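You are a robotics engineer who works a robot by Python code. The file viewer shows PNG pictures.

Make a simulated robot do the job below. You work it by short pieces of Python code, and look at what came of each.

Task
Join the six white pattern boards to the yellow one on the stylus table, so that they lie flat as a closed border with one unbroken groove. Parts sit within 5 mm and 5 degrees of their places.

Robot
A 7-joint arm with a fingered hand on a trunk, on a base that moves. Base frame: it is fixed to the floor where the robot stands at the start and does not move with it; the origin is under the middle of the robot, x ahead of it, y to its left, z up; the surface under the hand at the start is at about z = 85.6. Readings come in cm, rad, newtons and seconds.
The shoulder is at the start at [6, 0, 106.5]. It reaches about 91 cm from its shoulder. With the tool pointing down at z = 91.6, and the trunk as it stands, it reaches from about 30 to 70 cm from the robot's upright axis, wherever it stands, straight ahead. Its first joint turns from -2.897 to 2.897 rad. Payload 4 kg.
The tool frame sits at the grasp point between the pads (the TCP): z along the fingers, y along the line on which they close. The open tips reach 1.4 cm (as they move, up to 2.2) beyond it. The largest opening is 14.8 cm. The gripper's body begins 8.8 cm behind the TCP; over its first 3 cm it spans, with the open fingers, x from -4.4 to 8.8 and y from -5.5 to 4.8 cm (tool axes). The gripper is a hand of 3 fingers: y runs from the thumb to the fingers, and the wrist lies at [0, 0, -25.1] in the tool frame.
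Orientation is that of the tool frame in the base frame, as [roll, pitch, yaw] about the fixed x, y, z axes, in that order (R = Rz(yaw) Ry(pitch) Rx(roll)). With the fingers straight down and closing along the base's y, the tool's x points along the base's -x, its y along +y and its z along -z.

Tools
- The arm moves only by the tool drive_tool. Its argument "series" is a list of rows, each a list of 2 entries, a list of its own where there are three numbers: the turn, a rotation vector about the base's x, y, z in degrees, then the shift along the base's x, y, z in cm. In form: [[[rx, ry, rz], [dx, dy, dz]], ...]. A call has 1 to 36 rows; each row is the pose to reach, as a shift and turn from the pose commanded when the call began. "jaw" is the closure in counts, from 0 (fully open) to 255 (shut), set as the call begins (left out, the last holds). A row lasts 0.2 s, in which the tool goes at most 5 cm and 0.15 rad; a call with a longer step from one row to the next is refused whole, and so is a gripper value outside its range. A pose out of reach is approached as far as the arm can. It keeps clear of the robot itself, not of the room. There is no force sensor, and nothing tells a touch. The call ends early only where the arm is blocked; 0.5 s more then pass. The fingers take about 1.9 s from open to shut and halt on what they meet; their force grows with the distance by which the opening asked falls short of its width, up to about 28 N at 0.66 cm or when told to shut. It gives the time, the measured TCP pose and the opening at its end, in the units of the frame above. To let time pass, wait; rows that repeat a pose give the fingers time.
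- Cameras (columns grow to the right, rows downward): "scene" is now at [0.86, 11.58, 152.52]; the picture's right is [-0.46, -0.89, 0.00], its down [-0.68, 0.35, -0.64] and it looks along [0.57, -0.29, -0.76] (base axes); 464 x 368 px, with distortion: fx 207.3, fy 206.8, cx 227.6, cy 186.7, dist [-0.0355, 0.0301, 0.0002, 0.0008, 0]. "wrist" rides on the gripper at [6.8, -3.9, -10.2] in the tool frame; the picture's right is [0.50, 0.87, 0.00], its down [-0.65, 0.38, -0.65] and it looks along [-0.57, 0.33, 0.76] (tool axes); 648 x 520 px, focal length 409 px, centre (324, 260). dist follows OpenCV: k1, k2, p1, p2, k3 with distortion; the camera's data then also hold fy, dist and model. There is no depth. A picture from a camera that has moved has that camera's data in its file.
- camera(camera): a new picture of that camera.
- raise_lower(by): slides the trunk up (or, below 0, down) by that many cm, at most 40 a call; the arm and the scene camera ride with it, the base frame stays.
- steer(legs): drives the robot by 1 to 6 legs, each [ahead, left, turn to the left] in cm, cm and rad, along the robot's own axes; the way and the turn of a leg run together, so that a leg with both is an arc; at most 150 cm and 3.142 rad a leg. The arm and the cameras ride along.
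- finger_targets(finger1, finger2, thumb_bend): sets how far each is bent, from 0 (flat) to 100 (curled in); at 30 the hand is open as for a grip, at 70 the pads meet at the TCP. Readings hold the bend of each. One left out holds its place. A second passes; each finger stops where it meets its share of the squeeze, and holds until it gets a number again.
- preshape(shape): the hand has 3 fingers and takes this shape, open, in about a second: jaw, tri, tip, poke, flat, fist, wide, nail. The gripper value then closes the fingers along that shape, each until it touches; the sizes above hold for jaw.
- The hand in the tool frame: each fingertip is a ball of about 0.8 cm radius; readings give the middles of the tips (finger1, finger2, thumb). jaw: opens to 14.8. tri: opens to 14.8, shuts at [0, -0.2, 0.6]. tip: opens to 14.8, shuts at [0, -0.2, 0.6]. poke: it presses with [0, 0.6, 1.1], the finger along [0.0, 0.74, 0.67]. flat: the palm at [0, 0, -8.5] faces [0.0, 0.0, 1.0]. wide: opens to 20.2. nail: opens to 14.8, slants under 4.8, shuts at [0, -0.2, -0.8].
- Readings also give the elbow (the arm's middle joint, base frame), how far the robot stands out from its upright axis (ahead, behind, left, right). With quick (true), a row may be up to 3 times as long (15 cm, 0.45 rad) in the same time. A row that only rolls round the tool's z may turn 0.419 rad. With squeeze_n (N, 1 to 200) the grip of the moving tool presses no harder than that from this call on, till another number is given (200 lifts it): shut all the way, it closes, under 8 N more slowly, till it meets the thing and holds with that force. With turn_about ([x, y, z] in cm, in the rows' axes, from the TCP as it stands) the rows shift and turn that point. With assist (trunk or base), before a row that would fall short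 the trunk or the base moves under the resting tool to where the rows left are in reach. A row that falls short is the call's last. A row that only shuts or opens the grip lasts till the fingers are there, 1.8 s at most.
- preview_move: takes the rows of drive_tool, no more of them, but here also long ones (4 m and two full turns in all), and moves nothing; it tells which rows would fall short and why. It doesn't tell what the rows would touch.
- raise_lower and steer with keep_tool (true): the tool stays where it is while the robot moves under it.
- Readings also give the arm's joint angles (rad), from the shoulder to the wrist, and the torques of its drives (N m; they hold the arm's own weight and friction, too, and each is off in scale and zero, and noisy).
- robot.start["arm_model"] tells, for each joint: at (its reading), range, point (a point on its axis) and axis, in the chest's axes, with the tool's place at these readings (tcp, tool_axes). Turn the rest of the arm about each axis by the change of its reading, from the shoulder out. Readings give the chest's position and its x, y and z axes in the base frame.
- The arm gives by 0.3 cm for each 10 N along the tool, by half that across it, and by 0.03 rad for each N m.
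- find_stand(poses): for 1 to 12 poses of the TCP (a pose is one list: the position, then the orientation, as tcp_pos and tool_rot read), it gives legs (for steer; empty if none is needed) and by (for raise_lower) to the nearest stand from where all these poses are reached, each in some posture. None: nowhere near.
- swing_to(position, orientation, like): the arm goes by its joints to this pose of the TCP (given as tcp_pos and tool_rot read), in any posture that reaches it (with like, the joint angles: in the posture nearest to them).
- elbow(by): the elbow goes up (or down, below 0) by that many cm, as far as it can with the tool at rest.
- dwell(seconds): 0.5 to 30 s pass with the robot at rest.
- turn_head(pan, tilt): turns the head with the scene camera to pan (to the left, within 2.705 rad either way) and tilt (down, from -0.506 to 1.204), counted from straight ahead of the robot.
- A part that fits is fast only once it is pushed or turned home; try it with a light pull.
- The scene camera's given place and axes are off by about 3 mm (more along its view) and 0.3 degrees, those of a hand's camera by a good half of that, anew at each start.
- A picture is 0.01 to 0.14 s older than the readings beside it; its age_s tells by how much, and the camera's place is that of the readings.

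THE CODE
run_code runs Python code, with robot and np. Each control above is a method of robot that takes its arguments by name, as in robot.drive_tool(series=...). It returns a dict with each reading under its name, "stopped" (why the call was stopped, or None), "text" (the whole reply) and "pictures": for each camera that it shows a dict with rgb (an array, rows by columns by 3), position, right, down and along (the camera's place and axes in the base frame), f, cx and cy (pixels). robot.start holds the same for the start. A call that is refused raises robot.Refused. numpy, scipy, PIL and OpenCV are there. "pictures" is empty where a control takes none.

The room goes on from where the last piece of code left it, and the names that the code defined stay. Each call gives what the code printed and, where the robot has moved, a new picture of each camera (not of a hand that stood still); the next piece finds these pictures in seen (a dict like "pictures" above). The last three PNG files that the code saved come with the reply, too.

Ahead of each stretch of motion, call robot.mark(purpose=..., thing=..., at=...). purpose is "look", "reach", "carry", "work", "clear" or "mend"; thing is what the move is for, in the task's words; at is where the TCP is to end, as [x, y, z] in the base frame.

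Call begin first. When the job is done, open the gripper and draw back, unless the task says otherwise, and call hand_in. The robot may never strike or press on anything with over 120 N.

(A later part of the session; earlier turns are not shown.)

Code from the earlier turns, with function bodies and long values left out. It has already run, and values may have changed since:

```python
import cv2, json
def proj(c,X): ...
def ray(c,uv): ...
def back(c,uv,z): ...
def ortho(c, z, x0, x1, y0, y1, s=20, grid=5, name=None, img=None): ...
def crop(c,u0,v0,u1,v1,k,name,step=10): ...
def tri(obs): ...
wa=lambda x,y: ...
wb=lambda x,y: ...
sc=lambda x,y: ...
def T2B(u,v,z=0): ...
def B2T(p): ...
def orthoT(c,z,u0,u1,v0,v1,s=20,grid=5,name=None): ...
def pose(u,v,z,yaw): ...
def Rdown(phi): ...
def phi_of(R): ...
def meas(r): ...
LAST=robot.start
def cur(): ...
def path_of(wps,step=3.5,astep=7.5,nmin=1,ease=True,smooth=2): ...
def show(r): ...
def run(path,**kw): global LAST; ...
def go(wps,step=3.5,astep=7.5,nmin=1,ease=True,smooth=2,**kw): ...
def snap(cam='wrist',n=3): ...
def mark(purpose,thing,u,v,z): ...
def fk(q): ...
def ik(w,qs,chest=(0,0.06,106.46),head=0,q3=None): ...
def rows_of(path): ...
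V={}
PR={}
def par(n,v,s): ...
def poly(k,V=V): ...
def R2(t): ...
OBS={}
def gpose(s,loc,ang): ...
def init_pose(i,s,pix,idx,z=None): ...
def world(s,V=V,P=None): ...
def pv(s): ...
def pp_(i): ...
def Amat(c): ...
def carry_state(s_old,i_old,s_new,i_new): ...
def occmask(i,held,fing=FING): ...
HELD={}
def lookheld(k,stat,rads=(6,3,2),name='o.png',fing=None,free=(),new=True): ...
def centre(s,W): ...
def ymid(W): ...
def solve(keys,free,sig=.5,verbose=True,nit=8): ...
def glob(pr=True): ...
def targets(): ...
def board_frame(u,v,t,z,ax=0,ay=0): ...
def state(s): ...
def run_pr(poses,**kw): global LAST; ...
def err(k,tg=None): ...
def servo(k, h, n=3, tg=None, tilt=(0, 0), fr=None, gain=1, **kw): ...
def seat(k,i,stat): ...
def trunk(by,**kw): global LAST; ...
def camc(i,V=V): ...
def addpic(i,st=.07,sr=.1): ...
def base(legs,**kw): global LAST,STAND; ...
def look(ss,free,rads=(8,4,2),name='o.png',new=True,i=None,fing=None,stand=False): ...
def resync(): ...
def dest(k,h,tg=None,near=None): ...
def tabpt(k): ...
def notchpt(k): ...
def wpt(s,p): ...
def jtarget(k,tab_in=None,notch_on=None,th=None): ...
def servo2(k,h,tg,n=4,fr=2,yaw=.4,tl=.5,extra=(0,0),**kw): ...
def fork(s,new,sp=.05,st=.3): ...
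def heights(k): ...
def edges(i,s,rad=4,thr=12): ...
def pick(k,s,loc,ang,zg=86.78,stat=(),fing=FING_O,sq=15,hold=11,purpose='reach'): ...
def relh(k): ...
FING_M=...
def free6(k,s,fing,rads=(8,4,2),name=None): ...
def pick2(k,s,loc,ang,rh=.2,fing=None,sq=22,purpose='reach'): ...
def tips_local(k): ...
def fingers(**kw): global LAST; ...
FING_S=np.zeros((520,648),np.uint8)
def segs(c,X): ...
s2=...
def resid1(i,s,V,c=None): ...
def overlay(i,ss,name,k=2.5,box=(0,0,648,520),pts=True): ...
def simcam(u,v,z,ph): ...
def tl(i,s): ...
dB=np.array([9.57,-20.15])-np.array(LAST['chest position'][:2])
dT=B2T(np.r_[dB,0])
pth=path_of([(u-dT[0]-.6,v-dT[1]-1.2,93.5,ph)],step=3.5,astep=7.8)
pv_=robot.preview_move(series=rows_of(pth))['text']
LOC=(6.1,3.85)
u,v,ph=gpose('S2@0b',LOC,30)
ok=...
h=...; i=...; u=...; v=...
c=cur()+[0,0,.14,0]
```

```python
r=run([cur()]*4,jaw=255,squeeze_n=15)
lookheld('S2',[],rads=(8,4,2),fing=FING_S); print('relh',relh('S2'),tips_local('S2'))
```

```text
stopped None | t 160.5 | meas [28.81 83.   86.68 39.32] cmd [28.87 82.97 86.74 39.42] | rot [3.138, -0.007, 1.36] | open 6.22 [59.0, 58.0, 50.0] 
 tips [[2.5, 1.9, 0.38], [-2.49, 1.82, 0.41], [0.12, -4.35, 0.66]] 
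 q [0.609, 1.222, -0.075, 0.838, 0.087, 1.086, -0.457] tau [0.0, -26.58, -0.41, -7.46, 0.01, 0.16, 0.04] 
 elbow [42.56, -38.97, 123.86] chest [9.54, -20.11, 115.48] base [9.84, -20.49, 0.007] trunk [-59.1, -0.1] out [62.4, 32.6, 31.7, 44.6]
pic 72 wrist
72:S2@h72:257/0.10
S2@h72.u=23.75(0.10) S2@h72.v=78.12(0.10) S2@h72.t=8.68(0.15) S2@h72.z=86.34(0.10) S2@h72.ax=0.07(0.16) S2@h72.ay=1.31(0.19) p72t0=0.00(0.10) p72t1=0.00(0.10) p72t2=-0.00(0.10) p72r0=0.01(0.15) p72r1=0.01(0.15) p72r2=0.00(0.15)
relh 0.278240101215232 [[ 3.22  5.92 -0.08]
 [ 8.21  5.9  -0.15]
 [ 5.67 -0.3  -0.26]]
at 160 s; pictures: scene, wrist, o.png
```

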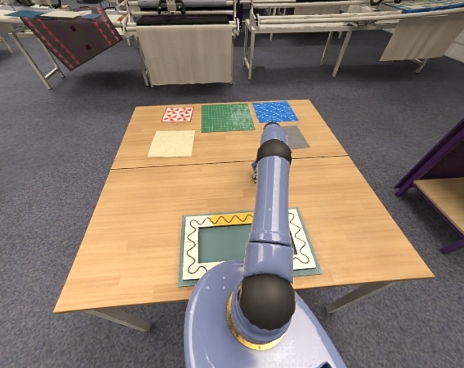

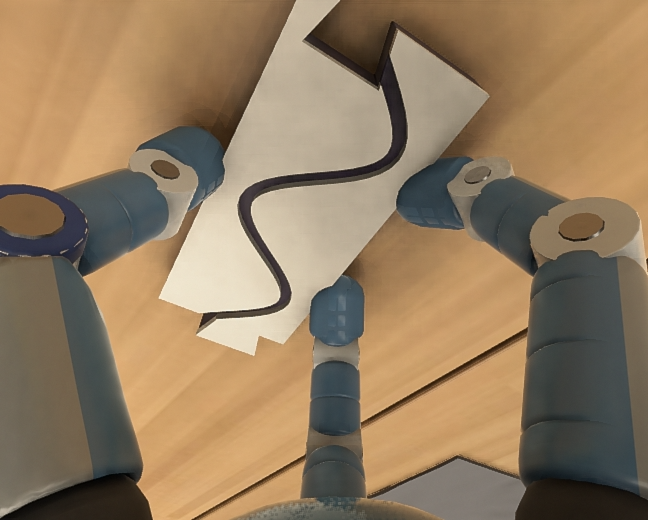

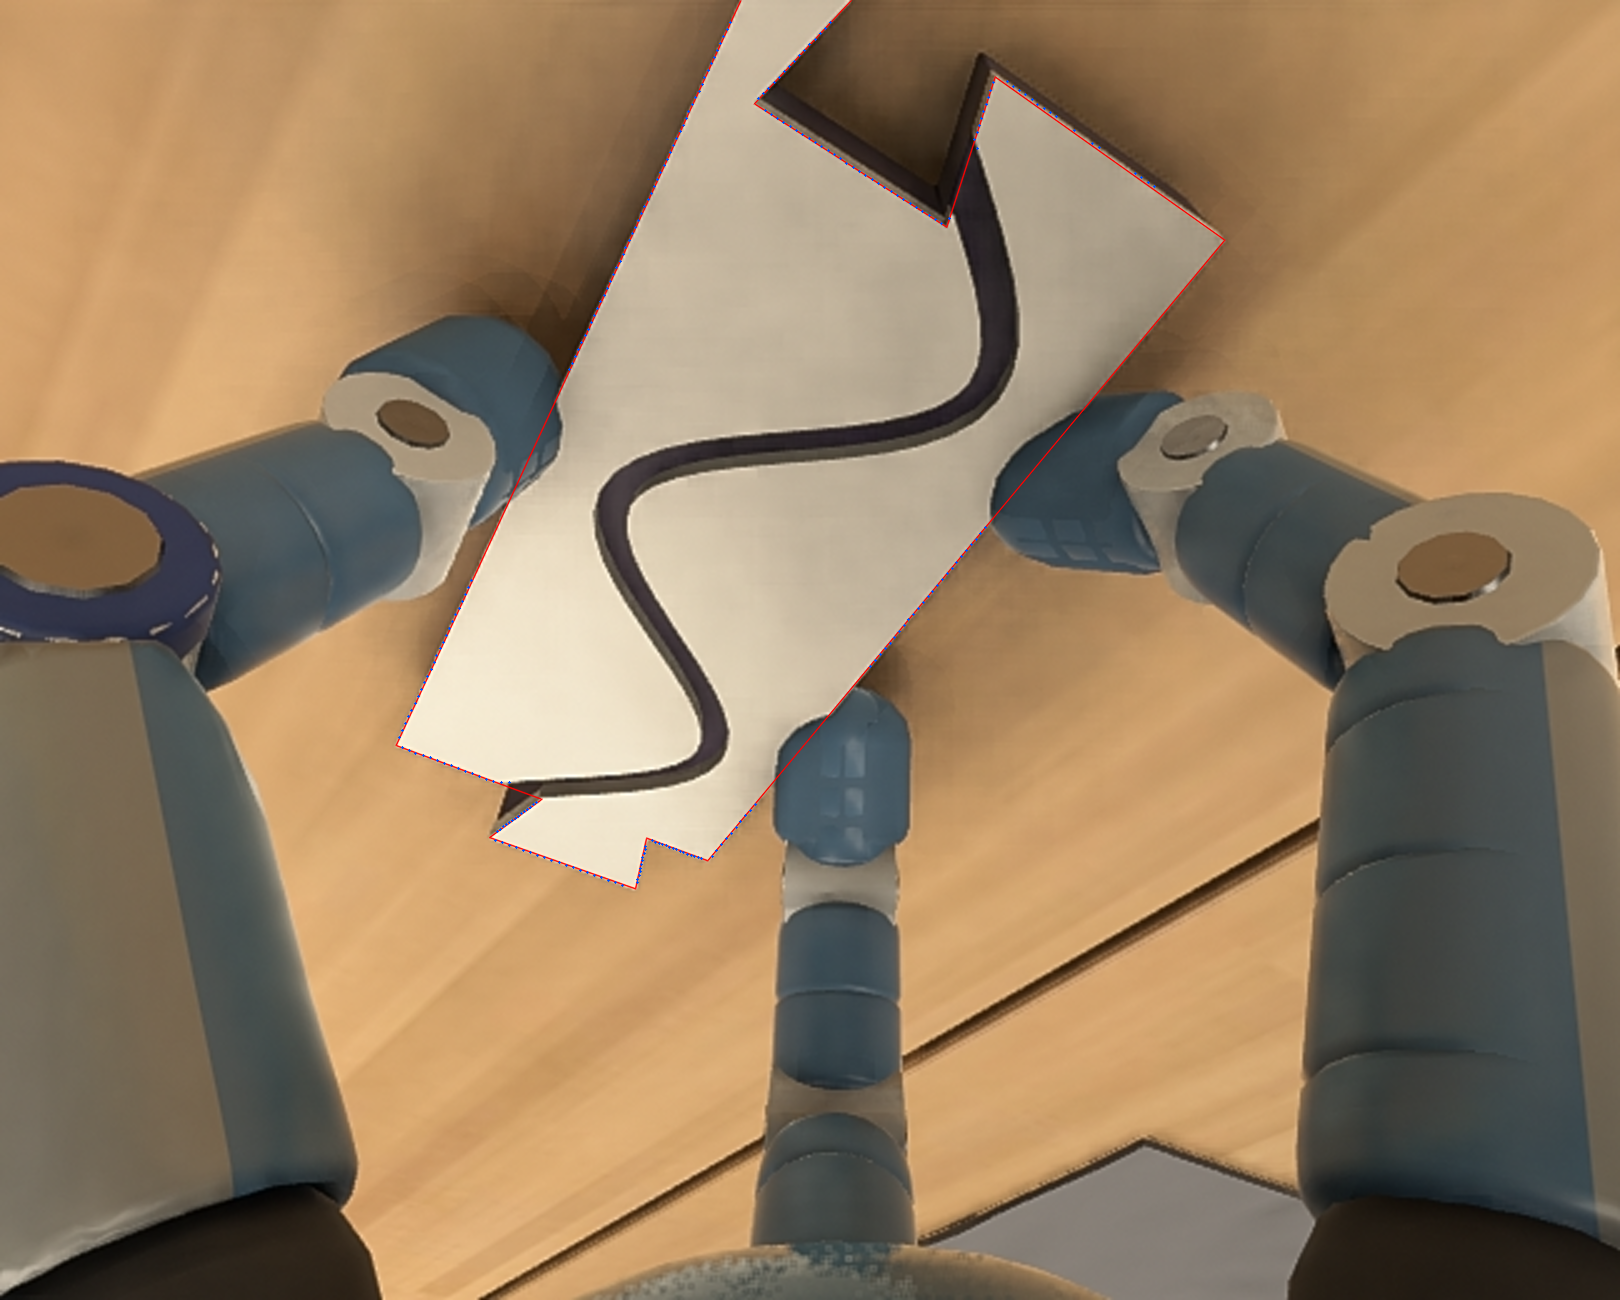

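```python
FING=FING_S
mark('carry','white straight board',21.3,39.2,87.35)
c=cur(); r=run([c+[0,0,z_,0] for z_ in (.3,.9,1.7,2.5,3.1)])
lookheld('S2',[],rads=(12,6,2)); print('relh',relh('S2'),tips_local('S2'))
```

```text
stopped None | t 162.0 | meas [28.92 82.93 89.81 39.32] cmd [28.87 82.97 89.84 39.42] | rot [3.138, -0.007, 1.36] | open 6.24 [59.0, 58.0, 50.0] 
 tips [[2.41, 1.64, 0.53], [-2.6, 1.56, 0.5], [0.02, -4.55, 0.58]] 
 q [0.609, 1.166, -0.075, 0.852, 0.086, 1.127, -0.456] tau [-0.08, -26.57, -0.36, -7.67, 0.0, 0.23, 0.05] 
 elbow [42.34, -38.68, 125.55] chest [9.55, -20.11, 115.48] base [9.84, -20.49, 0.007] trunk [-59.1, -0.1] out [62.3, 32.6, 31.7, 44.5]
pic 73 wrist
73:S2@h73:254/0.09
S2@h73.u=23.76(0.10) S2@h73.v=78.13(0.10) S2@h73.t=8.41(0.15) S2@h73.z=89.42(0.10) S2@h73.ax=-0.21(0.16) S2@h73.ay=1.25(0.19) p73t0=0.00(0.10) p73t1=-0.00(0.10) p73t2=0.00(0.10) p73r0=0.00(0.15) p73r1=0.00(0.15) p73r2=0.00(0.15)
relh 0.33176415395244874 [[ 3.36  5.59 -0.17]
 [ 8.37  5.59 -0.16]
 [ 5.85 -0.56 -0.12]]
at 162 s; pictures: scene, wrist, o.png
```

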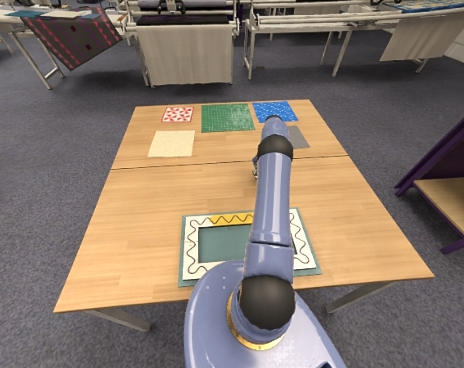

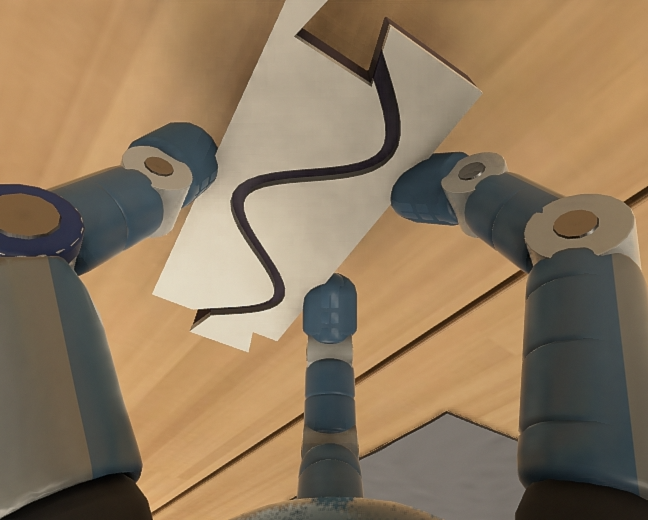

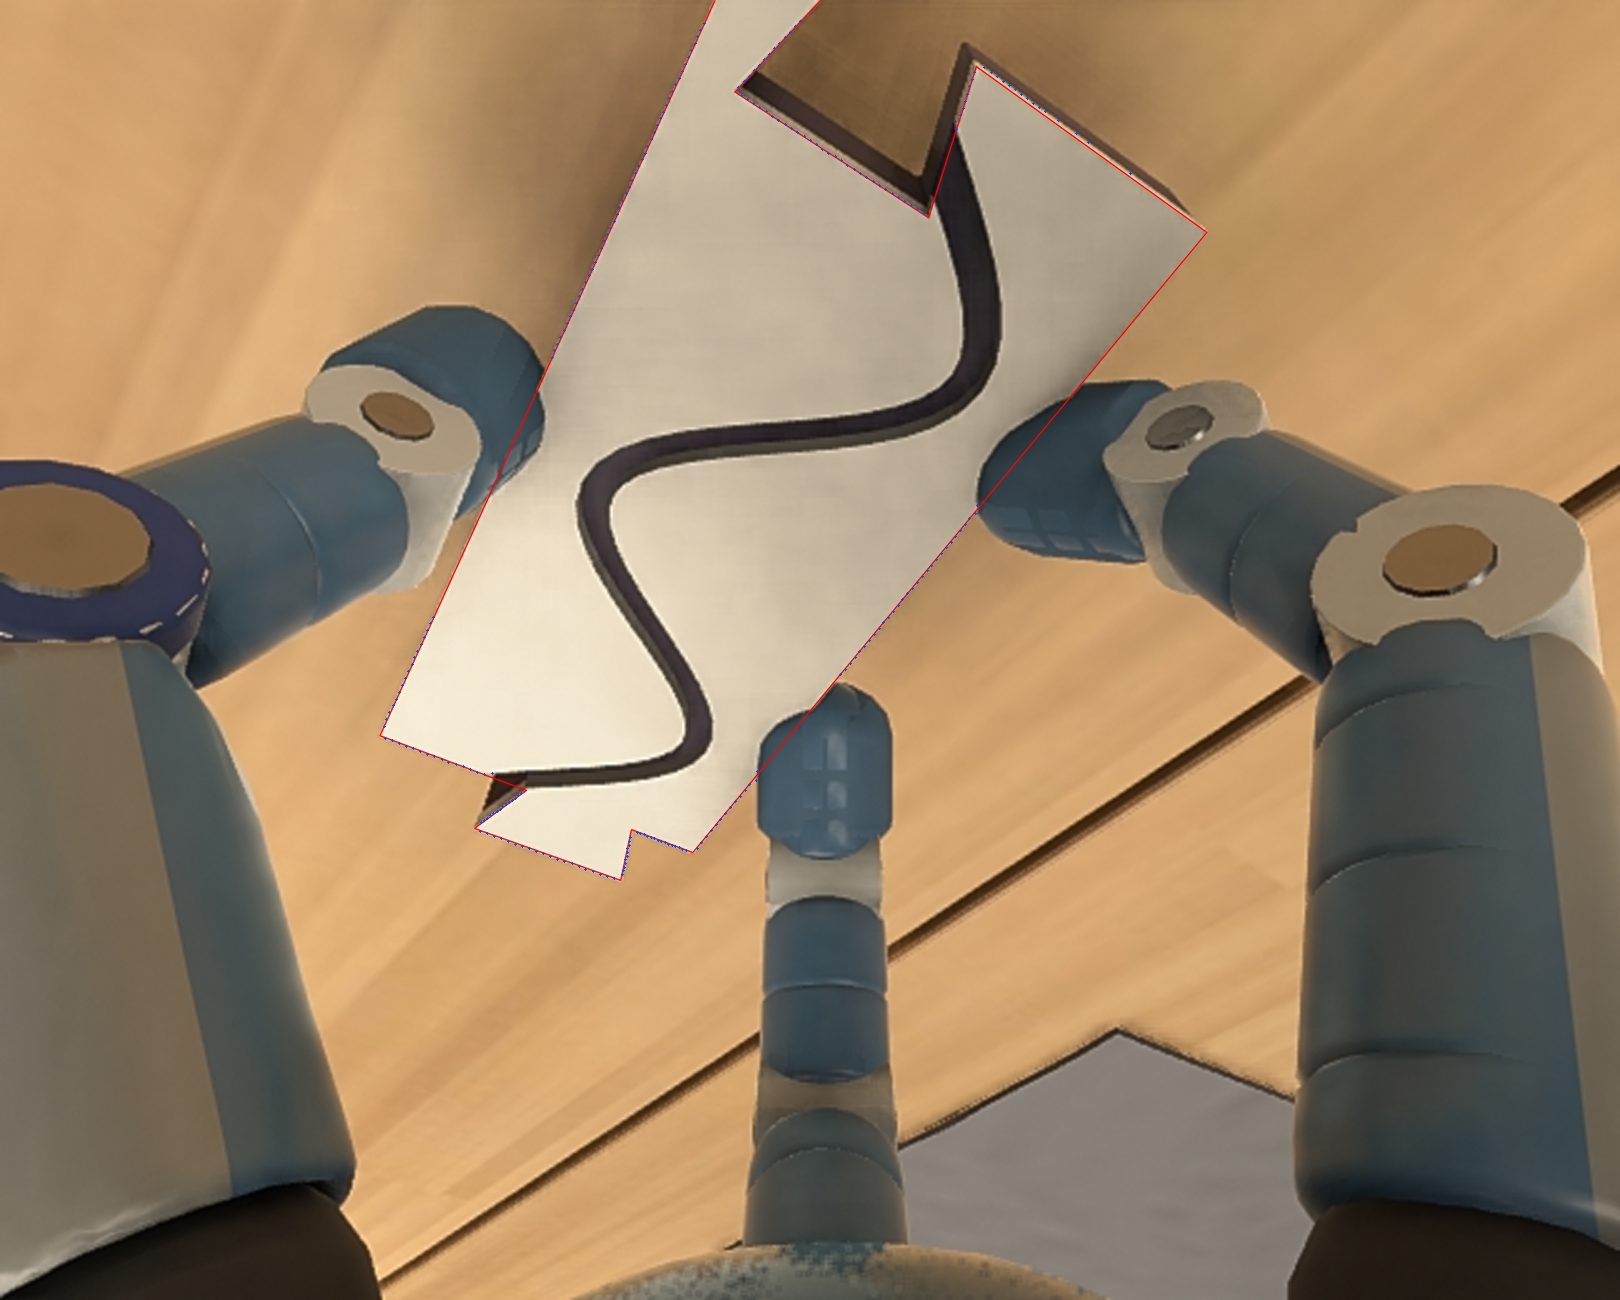

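```python
_e3=edges
def edges(i,s,rad=4,thr=12):
    _e3(i,s,rad,thr)
    if s.startswith('S2@h'): o=OBS[(i,s)]; OBS[(i,s)]=o[o[:,0]!=7]
for k_ in [k_ for k_ in OBS if k_[1].startswith('S2@h') and k_[0]>=71]: OBS[k_]=OBS[k_][OBS[k_][:,0]!=7]
lookheld('S2',[],rads=(3,2),new=False,name=None)
TG=jtarget('S2',tab_in='L4@1',notch_on='S1@1'); D_=dest('S2',2.5,TG); print(np.round(D_,2))
d=T2B(-1,-13.2); r=base([[float(d[0]),float(d[1]),0]]); resync()
c=cur(); pth=path_of([(c[0]-1.2,c[1]-6,91.6,c[3]-1.5),(D_[0]+1.2,D_[1]+5,91.6,D_[3]+1),D_],step=3,astep=6)
pv_=robot.preview_move(series=rows_of(pth))['text']; print(len(pth),pv_[:400])
if pv_.startswith('every row') and abs(LAST['opening']-6.2)<.3:
    r=run(pth)
    ST=['M@0','L4@1','S1@1']
    lookheld('S2',ST,rads=(14,8,4,2)); err('S2',TG); print(heights('S2'),tips_local('S2'))
```

```text
73:S2@h73:240/0.07
S2@h73.u=23.77(0.10) S2@h73.v=78.13(0.10) S2@h73.t=8.41(0.15) S2@h73.z=89.42(0.10) S2@h73.ax=-0.19(0.16) S2@h73.ay=1.30(0.19) p73t0=0.00(0.10) p73t1=-0.00(0.10) p73t2=0.00(0.10) p73r0=-0.00(0.15) p73r1=0.00(0.15) p73r2=0.00(0.15)
span mismatch 0.082
[21.16 39.4  89.87 31.46]
stopped None | t 163.6 | meas [28.05 69.88 89.92 39.09] cmd [28.23 70.02 90.02 39.14] | rot [3.139, -0.008, 1.356] | open 6.24 [59.0, 58.0, 50.0] 
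 tips [[2.41, 1.64, 0.53], [-2.6, 1.56, 0.5], [0.02, -4.55, 0.58]] 
 q [0.609, 1.164, -0.075, 0.853, 0.086, 1.127, -0.456] tau [-0.45, -26.6, -0.35, -7.33, 0.03, 0.04, 0.04] 
 elbow [30.3, -33.1, 125.65] chest [-2.09, -14.5, 115.66] base [-1.94, -14.42, 0.002] trunk [-59.1, -0.1] out [62.2, 33.8, 30.5, 44.5]
13 every row is in reach
fingertips at the last pose, as now bent (base frame): [[31.3, -32.4, 89.4], [29.6, -37.1, 89.4], [24.6, -32.5, 89.3]]
stopped None | t 167.2 | meas [21.4  39.19 89.76 31.53] cmd [21.16 39.4  89.87 31.46] | rot [-3.137, -0.007, 1.224] | open 6.24 [59.0, 58.0, 50.0] 
 tips [[2.46, 1.6, 0.43], [-2.6, 1.56, 0.5], [0.02, -4.55, 0.58]] 
 q [0.609, 0.456, -0.082, 2.363, 0.131, 0.333, -0.454] tau [0.25, -14.02, -0.29, -3.13, 0.03, 0.08, -0.01] 
 elbow [18.87, -24.82, 144.24] chest [-2.04, -14.53, 115.66] base [-1.9, -14.44, 0.002] trunk [-59.1, -0.1] out [36.7, 33.8, 30.5, 29.8]
pic 74 wrist
74:S2@h74:199/0.06 74:M@0:42/0.17 74:L4@1:104/0.09 74:S1@1:18/0.02
S2@h74.u=15.64(0.03) S2@h74.v=35.07(0.01) S2@h74.t=0.62(0.03) S2@h74.z=89.38(0.01) S2@h74.ax=-0.49(0.07) S2@h74.ay=0.95(0.19) p74t0=0.05(0.02) p74t1=-0.03(0.03) p74t2=0.11(0.01) p74r0=0.00(0.05) p74r1=0.01(0.07) p74r2=0.05(0.02)
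  tab: off [ 0.204 -0.221] above seat 2.36
  notch: off [ 0.209 -0.255] above seat 2.43
  mid: off [ 0.205 -0.248] above seat 2.43
  angle off 0.17 tilt [-0.49  0.95]
(np.float64(2.3107538276391466), np.float64(2.4961617685787587)) [[ 3.31  5.62 -0.08]
 [ 8.37  5.66 -0.14]
 [ 5.85 -0.49 -0.09]]
at 167 s; pictures: scene, wrist, o.png
```

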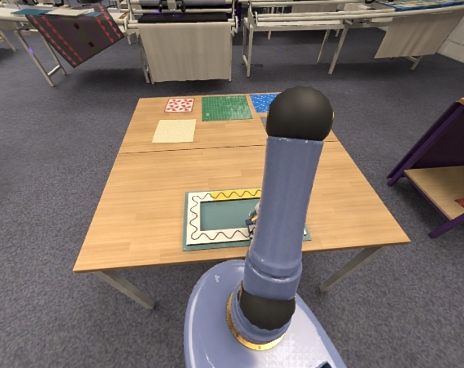

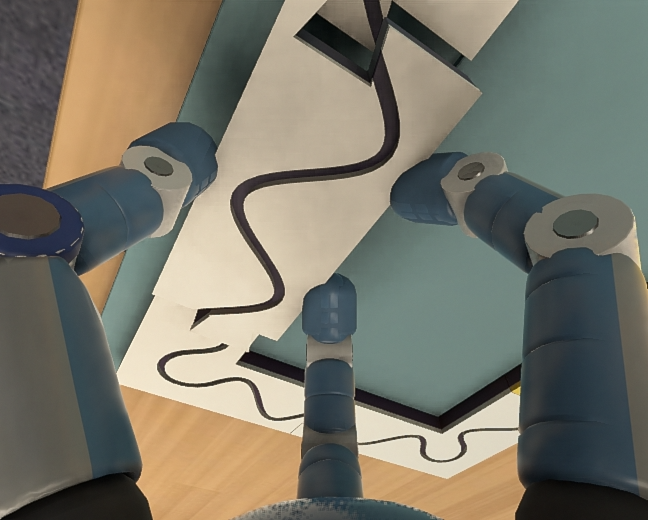

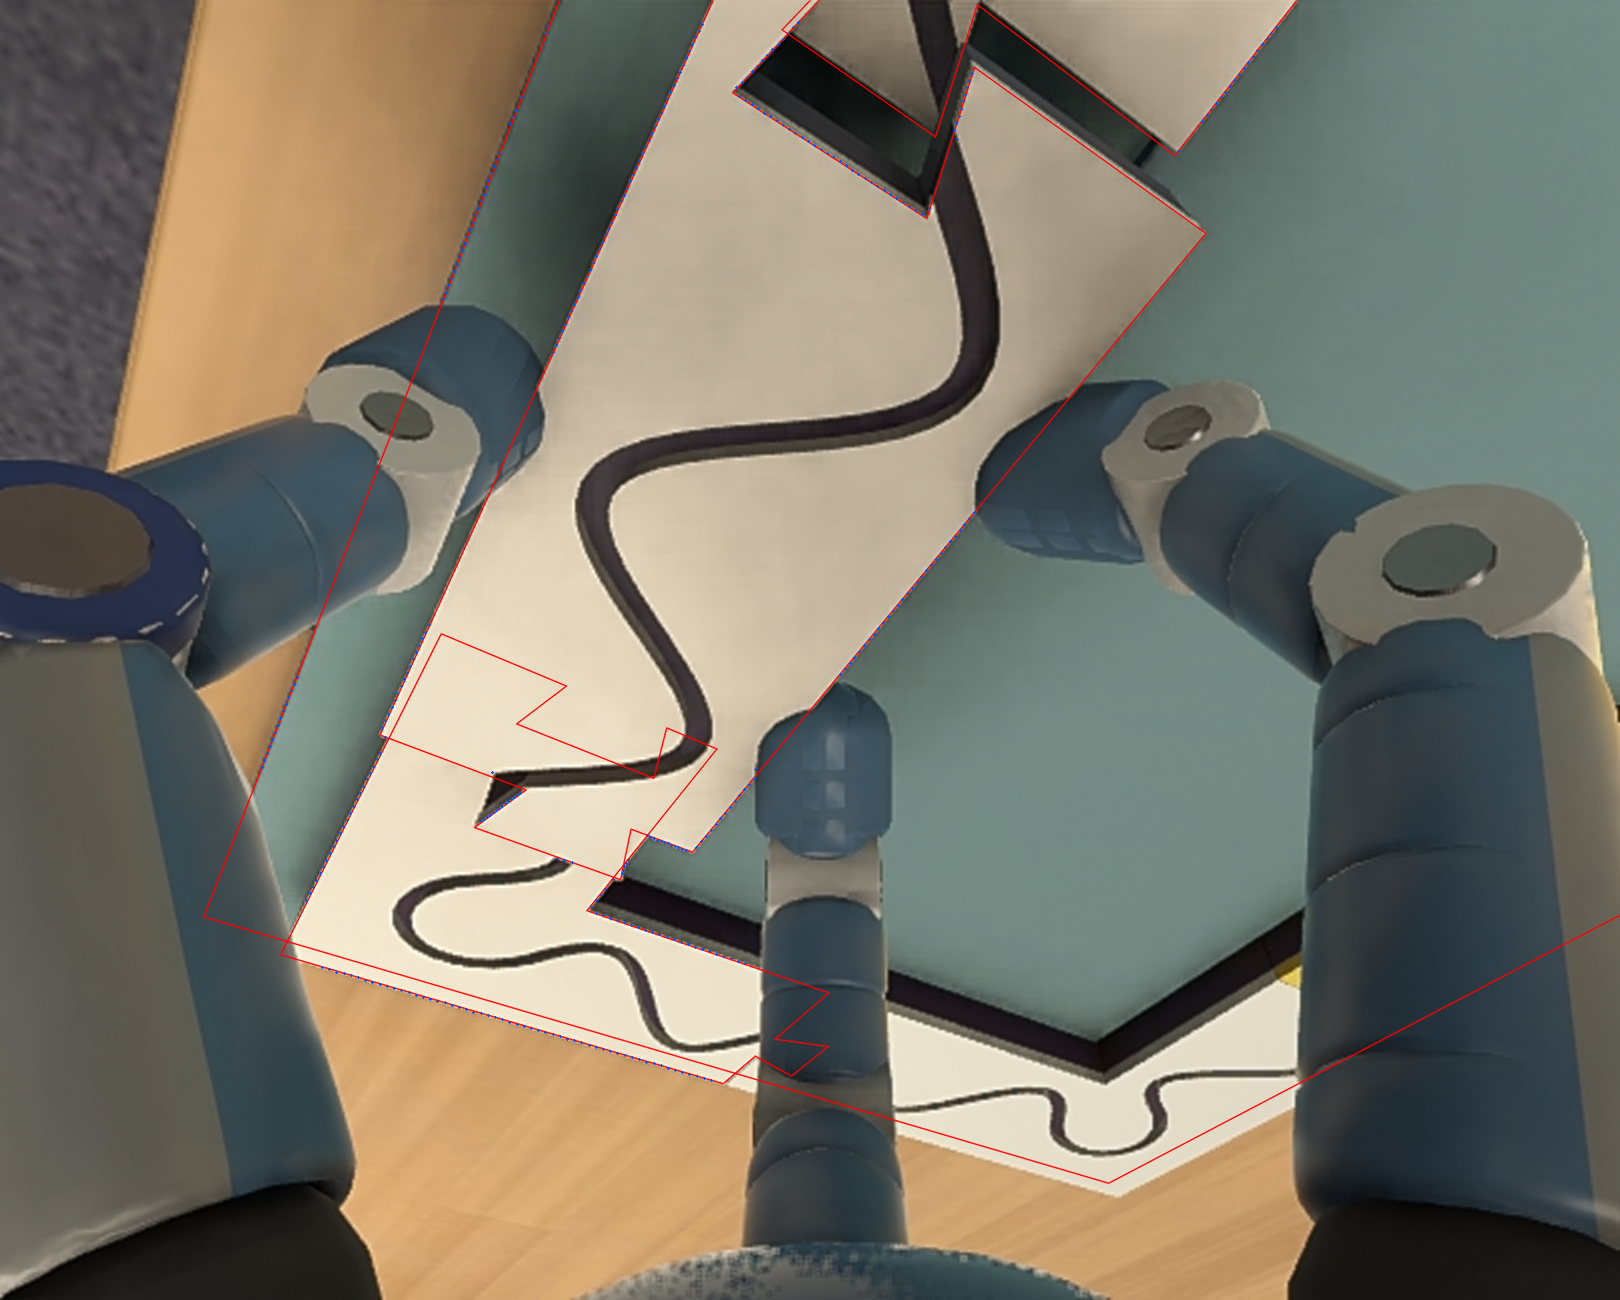

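```python
s3=s2.replace("col[2]>140 and col[0]>165 and col[2]>.72*col[0]","col[2]>LIM[0] and col[0]>LIM[1] and col[2]>.72*col[0] and col[0]>col[1]+2")
LIM=[105,130]; exec(s3)
FS2=np.zeros((520,648),np.uint8)
for pl_ in [[(0,178),(50,182),(118,158),(130,132),(170,117),(200,124),(222,160),(218,185),(190,212),(175,240),(85,280),(150,470),(165,520),(0,520)],
            [(385,185),(410,158),(450,146),(510,148),(565,188),(648,190),(648,520),(508,520),(515,275),(455,232),(400,225),(384,205)],
            [(297,295),(325,268),(345,268),(362,290),(362,440),(368,490),(440,505),(440,520),(220,520),(225,505),(292,490),(298,440)]]:
    cv2.fillPoly(FS2,[np.array(pl_,np.int32)],1)
FING=FS2; ST=['M@0','L4@1','S1@1','L2@1c']
lookheld('S2',ST,rads=(4,2),new=False); err('S2',TG); print(heights('S2'))
def rep(i,ss):
    for s in ss:
        o=OBS[(i,s)]
        if len(o): r=resid1(i,s,V); print(' ',s,[(int(e),int((o[:,0]==e).sum()),round(float(np.median(r[o[:,0]==e])),2)) for e in np.unique(o[:,0])])
rep(74,[HELD['S2'][0]]+ST)
```

```text
74:S2@h74:207/0.06 74:M@0:47/0.33 74:L4@1:110/0.10 74:S1@1:48/0.07 74:L2@1c:105/0.08
S2@h74.u=15.70(0.00) S2@h74.v=35.06(0.00) S2@h74.t=0.66(0.03) S2@h74.z=89.37(0.01) S2@h74.ax=-0.55(0.06) S2@h74.ay=1.03(0.18) p74t0=0.01(0.01) p74t1=-0.09(0.01) p74t2=0.11(0.01) p74r0=0.07(0.02) p74r1=-0.08(0.02) p74r2=0.08(0.02)
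  tab: off [ 0.258 -0.22 ] above seat 2.34
  notch: off [ 0.264 -0.262] above seat 2.43
  mid: off [ 0.259 -0.254] above seat 2.43
  angle off 0.21 tilt [-0.55  1.03]
(np.float64(2.2915459059606746), np.float64(2.4968312357880222))
  S2@h74 [(0, 71, -0.03), (1, 2, -1.07), (2, 14, 0.02), (3, 4, 0.11), (4, 5, 0.38), (5, 12, -0.01), (6, 46, -0.0), (8, 10, -0.2), (9, 30, -0.05), (10, 13, -0.26)]
  M@0 [(0, 47, -0.2)]
  L4@1 [(0, 57, -0.03), (6, 22, -0.19), (7, 4, 0.14), (13, 27, 0.08)]
  S1@1 [(4, 1, -0.19), (5, 25, -0.07), (6, 22, -0.05)]
  L2@1c [(0, 23, -0.11), (6, 26, 0.03), (7, 27, -0.2), (13, 29, 0.0)]
at 167 s; pictures: o.png
```

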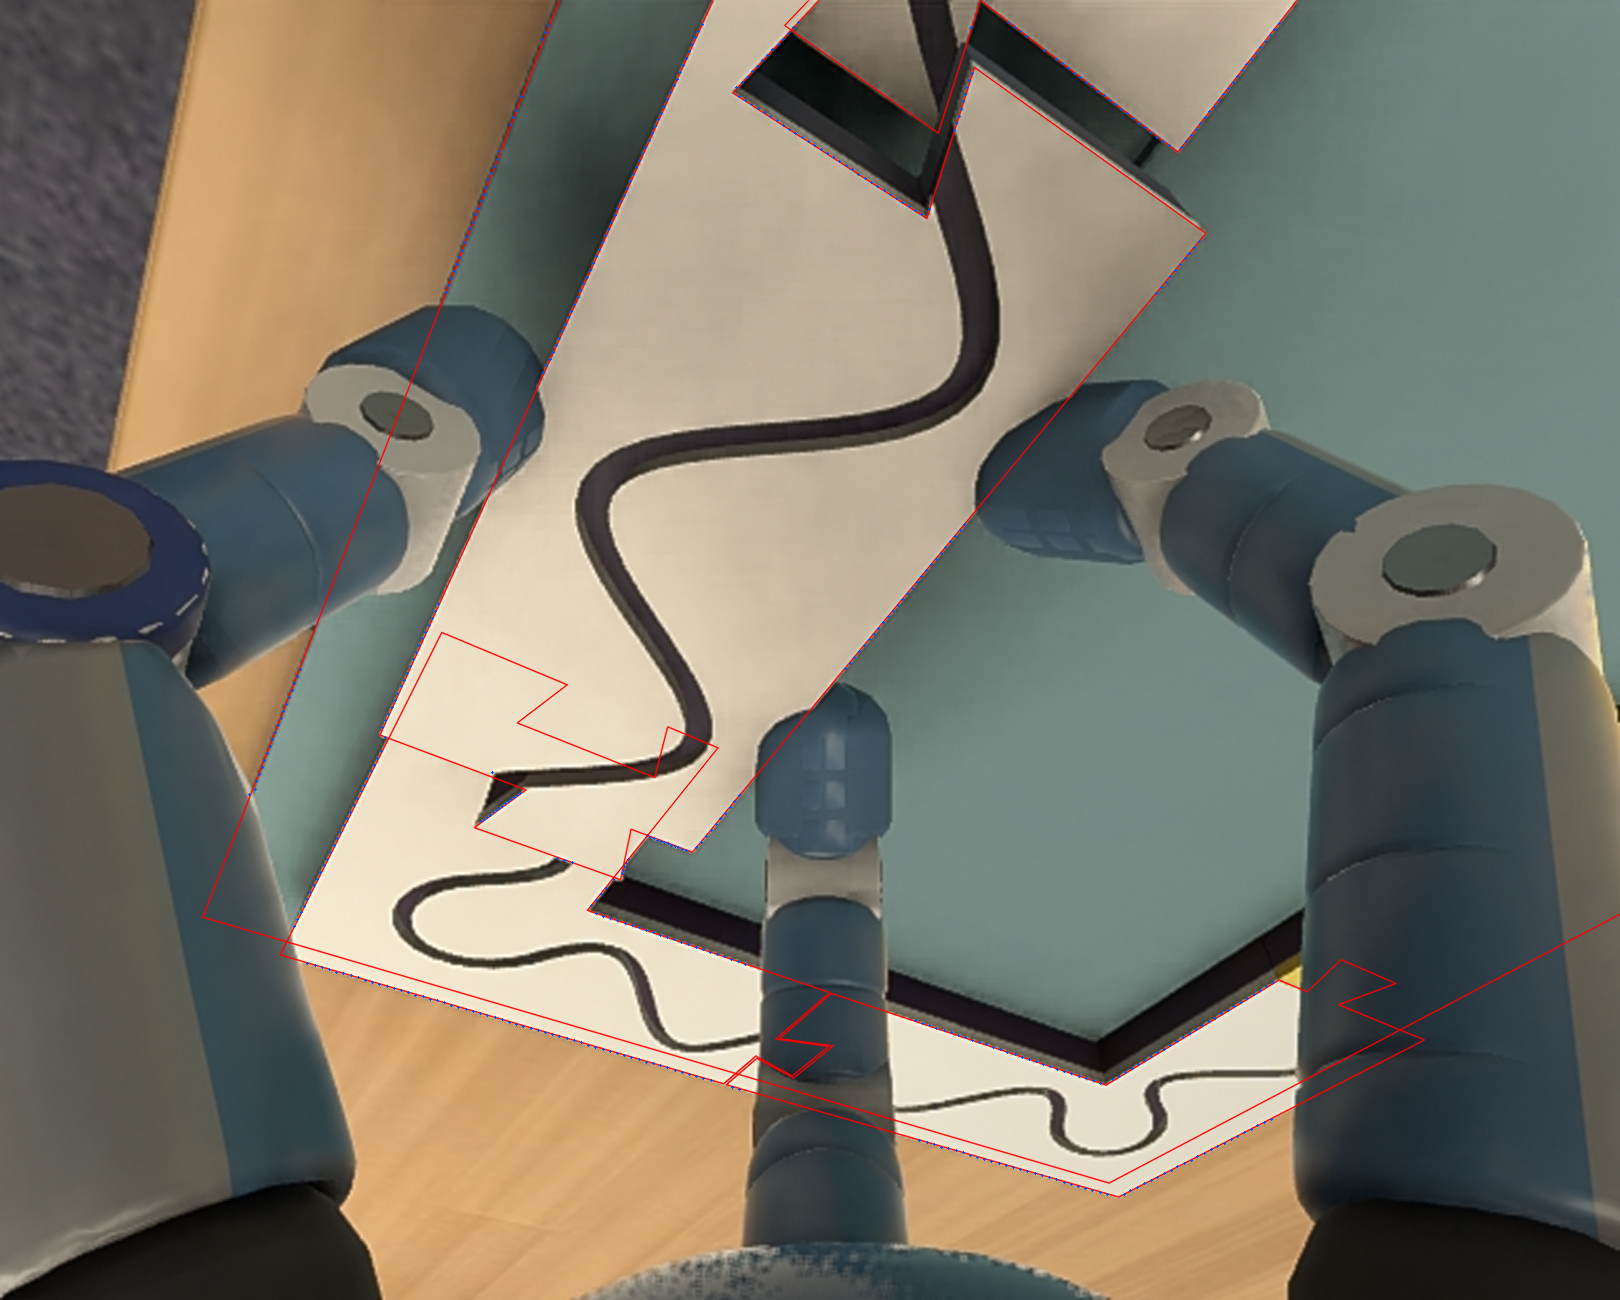

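```python
LIM[:]=[85,105]
servo2('S2',1.75,TG,n=3,fr=2,yaw=1,tl=.8)
lookheld('S2',ST,rads=(8,4,2)); 
sd=glob(False); TG=jtarget('S2',tab_in='L4@1',notch_on='S1@1'); print(np.round(TG,3))
err('S2',TG); print(heights('S2'),tips_local('S2')); rep(HELD['S2'][1],[HELD['S2'][0]]+ST)
```

```text
stopped None | t 168.1 | meas [20.98 39.59 89.09 31.41] cmd [20.9  39.66 89.19 31.26] | rot [-3.127, -0.001, 1.222] | open 6.24 [59.0, 58.0, 50.0] 
 tips [[2.46, 1.6, 0.43], [-2.6, 1.56, 0.5], [0.02, -4.55, 0.58]] 
 q [0.572, 0.48, -0.096, 2.347, 0.124, 0.332, -0.424] tau [0.26, -14.14, -0.17, -3.13, 0.06, 0.04, -0.04] 
 elbow [19.47, -24.85, 144.13] chest [-2.0, -14.46, 115.69] base [-1.9, -14.44, 0.002] trunk [-59.1, -0.1] out [37.3, 33.8, 30.5, 29.8]
pic 75 wrist
75:S2@h75:228/0.07 75:M@0:47/0.22 75:L4@1:122/0.09 75:S1@1:31/0.03 75:L2@1c:106/0.06
S2@h75.u=15.25(0.01) S2@h75.v=35.47(0.00) S2@h75.t=0.64(0.03) S2@h75.z=88.79(0.01) S2@h75.ax=-0.06(0.05) S2@h75.ay=0.46(0.16) p75t0=-0.04(0.01) p75t1=-0.10(0.01) p75t2=0.07(0.01) p75r0=0.04(0.02) p75r1=0.04(0.02) p75r2=0.10(0.01)
span mismatch 0.108
[15.415 35.331  0.422]
  tab: off [-0.181  0.19 ] above seat 1.85
  notch: off [-0.175  0.148] above seat 1.83
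  mid: off [-0.18   0.157] above seat 1.85
  angle off 0.21 tilt [-0.01  0.51]
(np.float64(1.8170380836517097), np.float64(1.8656151899617726)) [[ 3.3   5.6  -0.17]
 [ 8.36  5.63 -0.24]
 [ 5.82 -0.51 -0.18]]
  S2@h75 [(0, 66, -0.01), (1, 7, -0.07), (2, 14, 0.02), (3, 7, 0.11), (4, 10, 0.1), (5, 15, -0.03), (6, 54, 0.0), (8, 12, -0.08), (9, 30, -0.03), (10, 13, -0.1)]
  M@0 [(0, 47, -0.13)]
  L4@1 [(0, 52, 0.01), (6, 26, -0.03), (7, 8, 0.23), (13, 36, 0.11)]
  S1@1 [(4, 5, -0.06), (5, 2, -0.16), (6, 24, 0.0)]
  L2@1c [(0, 25, 0.0), (6, 26, 0.02), (7, 25, -0.0), (13, 30, 0.01)]
at 168 s; pictures: scene, wrist, o.png
```

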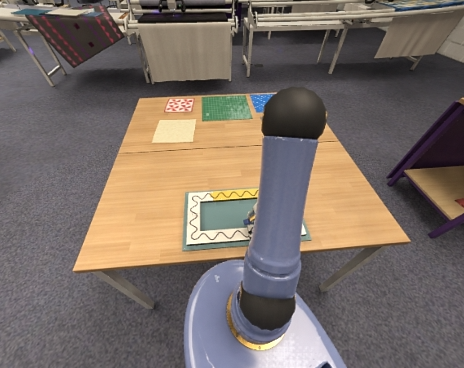

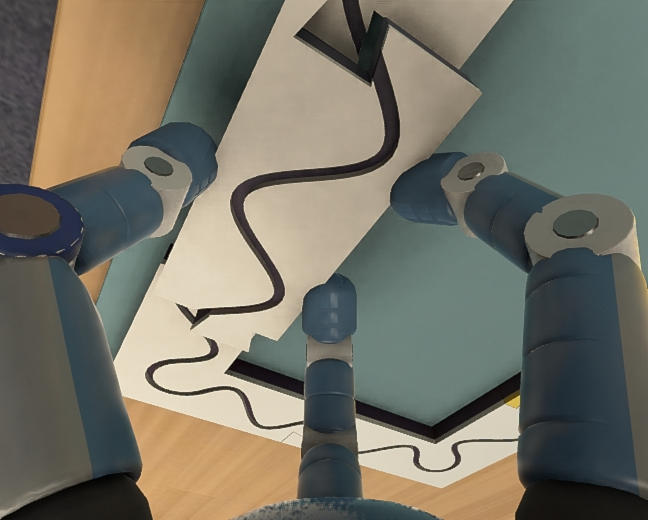

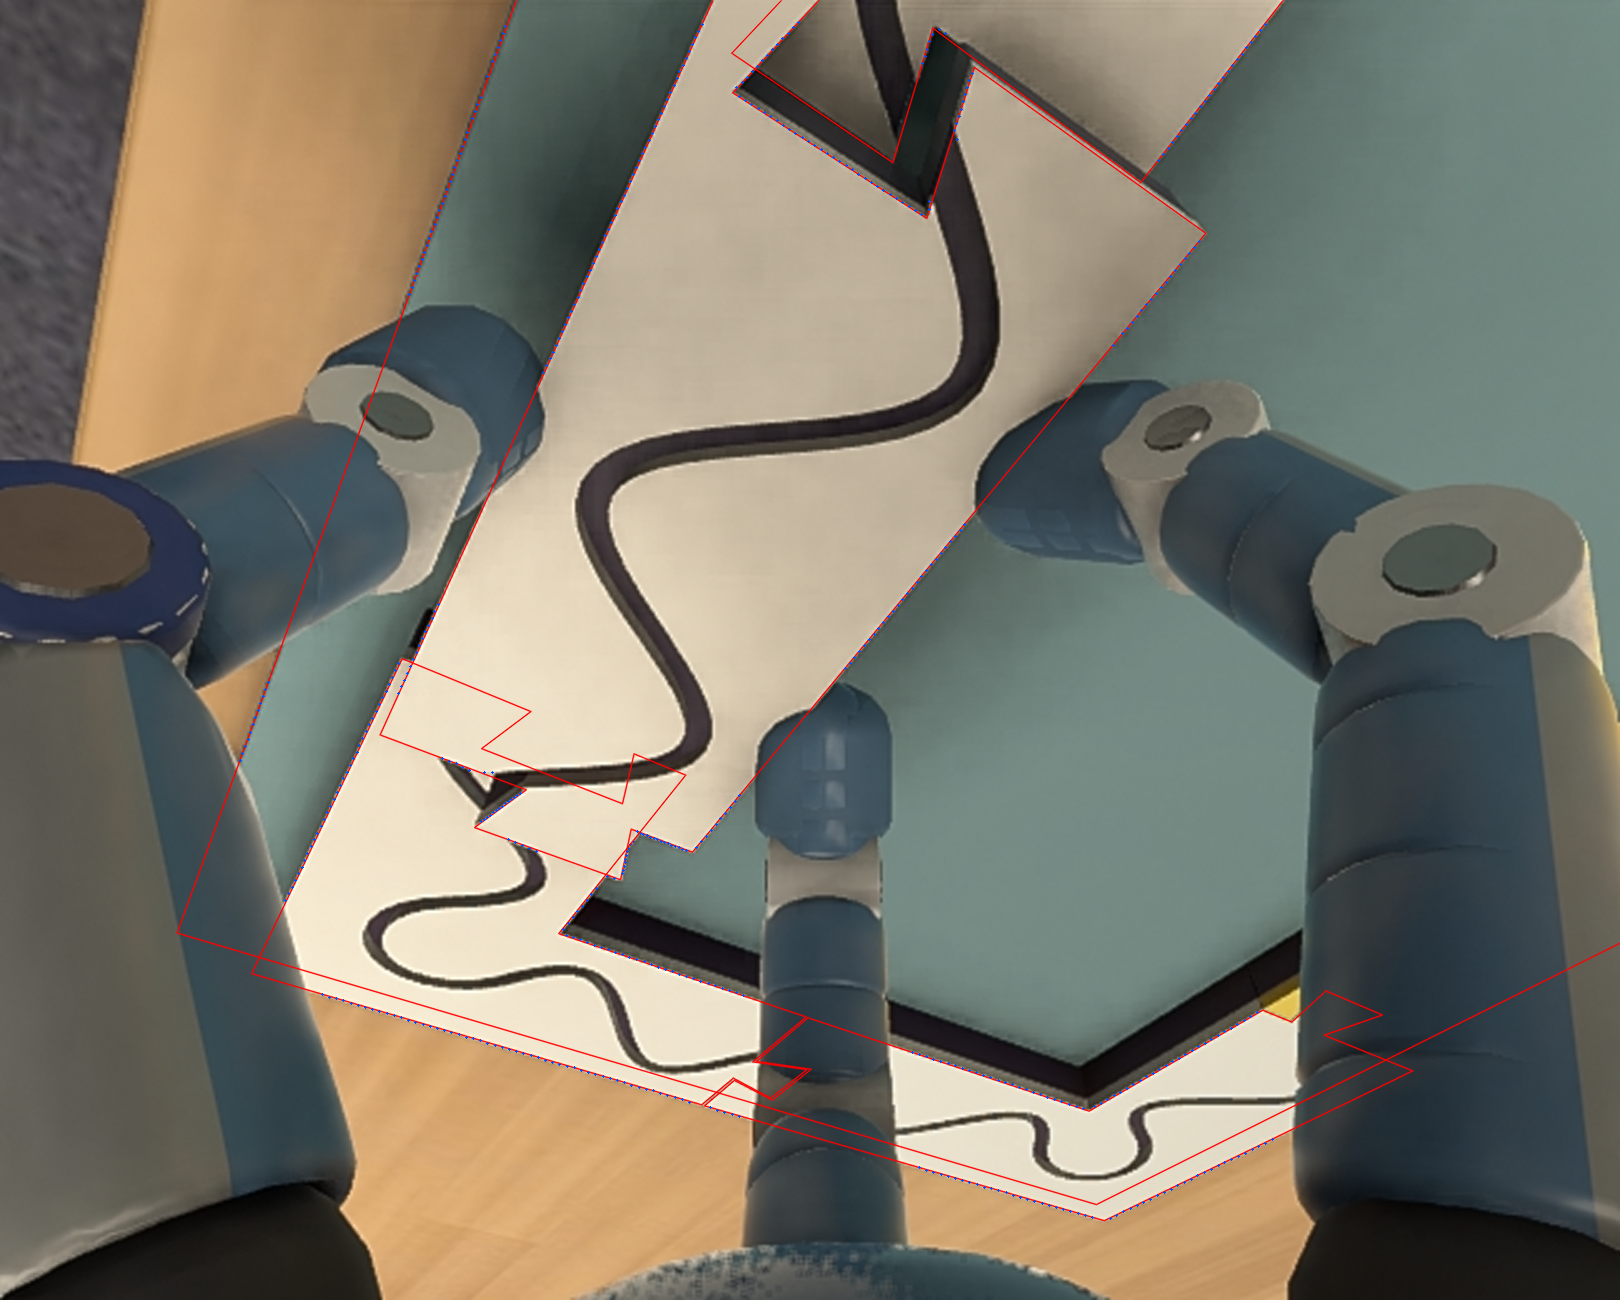

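```python
servo2('S2',1.6,TG,n=2,fr=1,yaw=.9,tl=0,extra=(-.02,.02))
lookheld('S2',ST,rads=(6,3,2)); 
err('S2',TG); print(heights('S2'),tips_local('S2')); rep(HELD['S2'][1],[HELD['S2'][0]]+ST)
```

```text
stopped None | t 169.0 | meas [21.07 39.52 88.95 31.01] cmd [21.06 39.51 88.95 31.07] | rot [-3.128, 0.001, 1.215] | open 6.24 [59.0, 58.0, 50.0] 
 tips [[2.46, 1.6, 0.43], [-2.6, 1.56, 0.5], [0.02, -4.55, 0.58]] 
 q [0.578, 0.485, -0.094, 2.351, 0.127, 0.323, -0.424] tau [0.03, -14.86, -0.39, -2.98, -0.01, 0.2, 0.0] 
 elbow [19.8, -25.03, 143.78] chest [-1.99, -14.46, 115.69] base [-1.9, -14.44, 0.002] trunk [-59.1, -0.1] out [37.1, 33.8, 30.5, 29.8]
pic 76 wrist
76:S2@h76:225/0.07 76:M@0:54/0.16 76:L4@1:115/0.08 76:S1@1:31/0.05 76:L2@1c:108/0.06
S2@h76.u=15.31(0.01) S2@h76.v=35.41(0.00) S2@h76.t=0.11(0.03) S2@h76.z=88.57(0.01) S2@h76.ax=-0.01(0.05) S2@h76.ay=0.51(0.16) p76t0=0.11(0.01) p76t1=0.13(0.01) p76t2=-0.04(0.01) p76r0=0.09(0.02) p76r1=0.02(0.02) p76r2=-0.02(0.01)
  tab: off [-0.089  0.017] above seat 1.63
  notch: off [-0.098  0.08 ] above seat 1.62
  mid: off [-0.091  0.067] above seat 1.63
  angle off -0.31 tilt [-0.01  0.51]
(np.float64(1.6012475592182653), np.float64(1.6495257064036934)) [[ 3.29  5.65 -0.1 ]
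 [ 8.35  5.69 -0.16]
 [ 5.82 -0.46 -0.11]]
  S2@h76 [(0, 71, -0.01), (1, 8, -0.07), (2, 14, -0.02), (3, 6, 0.04), (4, 4, 0.42), (5, 11, -0.05), (6, 57, 0.02), (8, 11, -0.1), (9, 30, -0.02), (10, 13, -0.12)]
  M@0 [(0, 54, -0.06)]
  L4@1 [(0, 54, 0.0), (6, 24, 0.03), (7, 11, 0.24), (13, 26, 0.12)]
  S1@1 [(4, 5, -0.06), (5, 1, -0.26), (6, 25, 0.01)]
  L2@1c [(0, 23, -0.01), (6, 26, 0.04), (7, 27, -0.07), (13, 32, -0.0)]
at 169 s; pictures: scene, wrist, o.png
```

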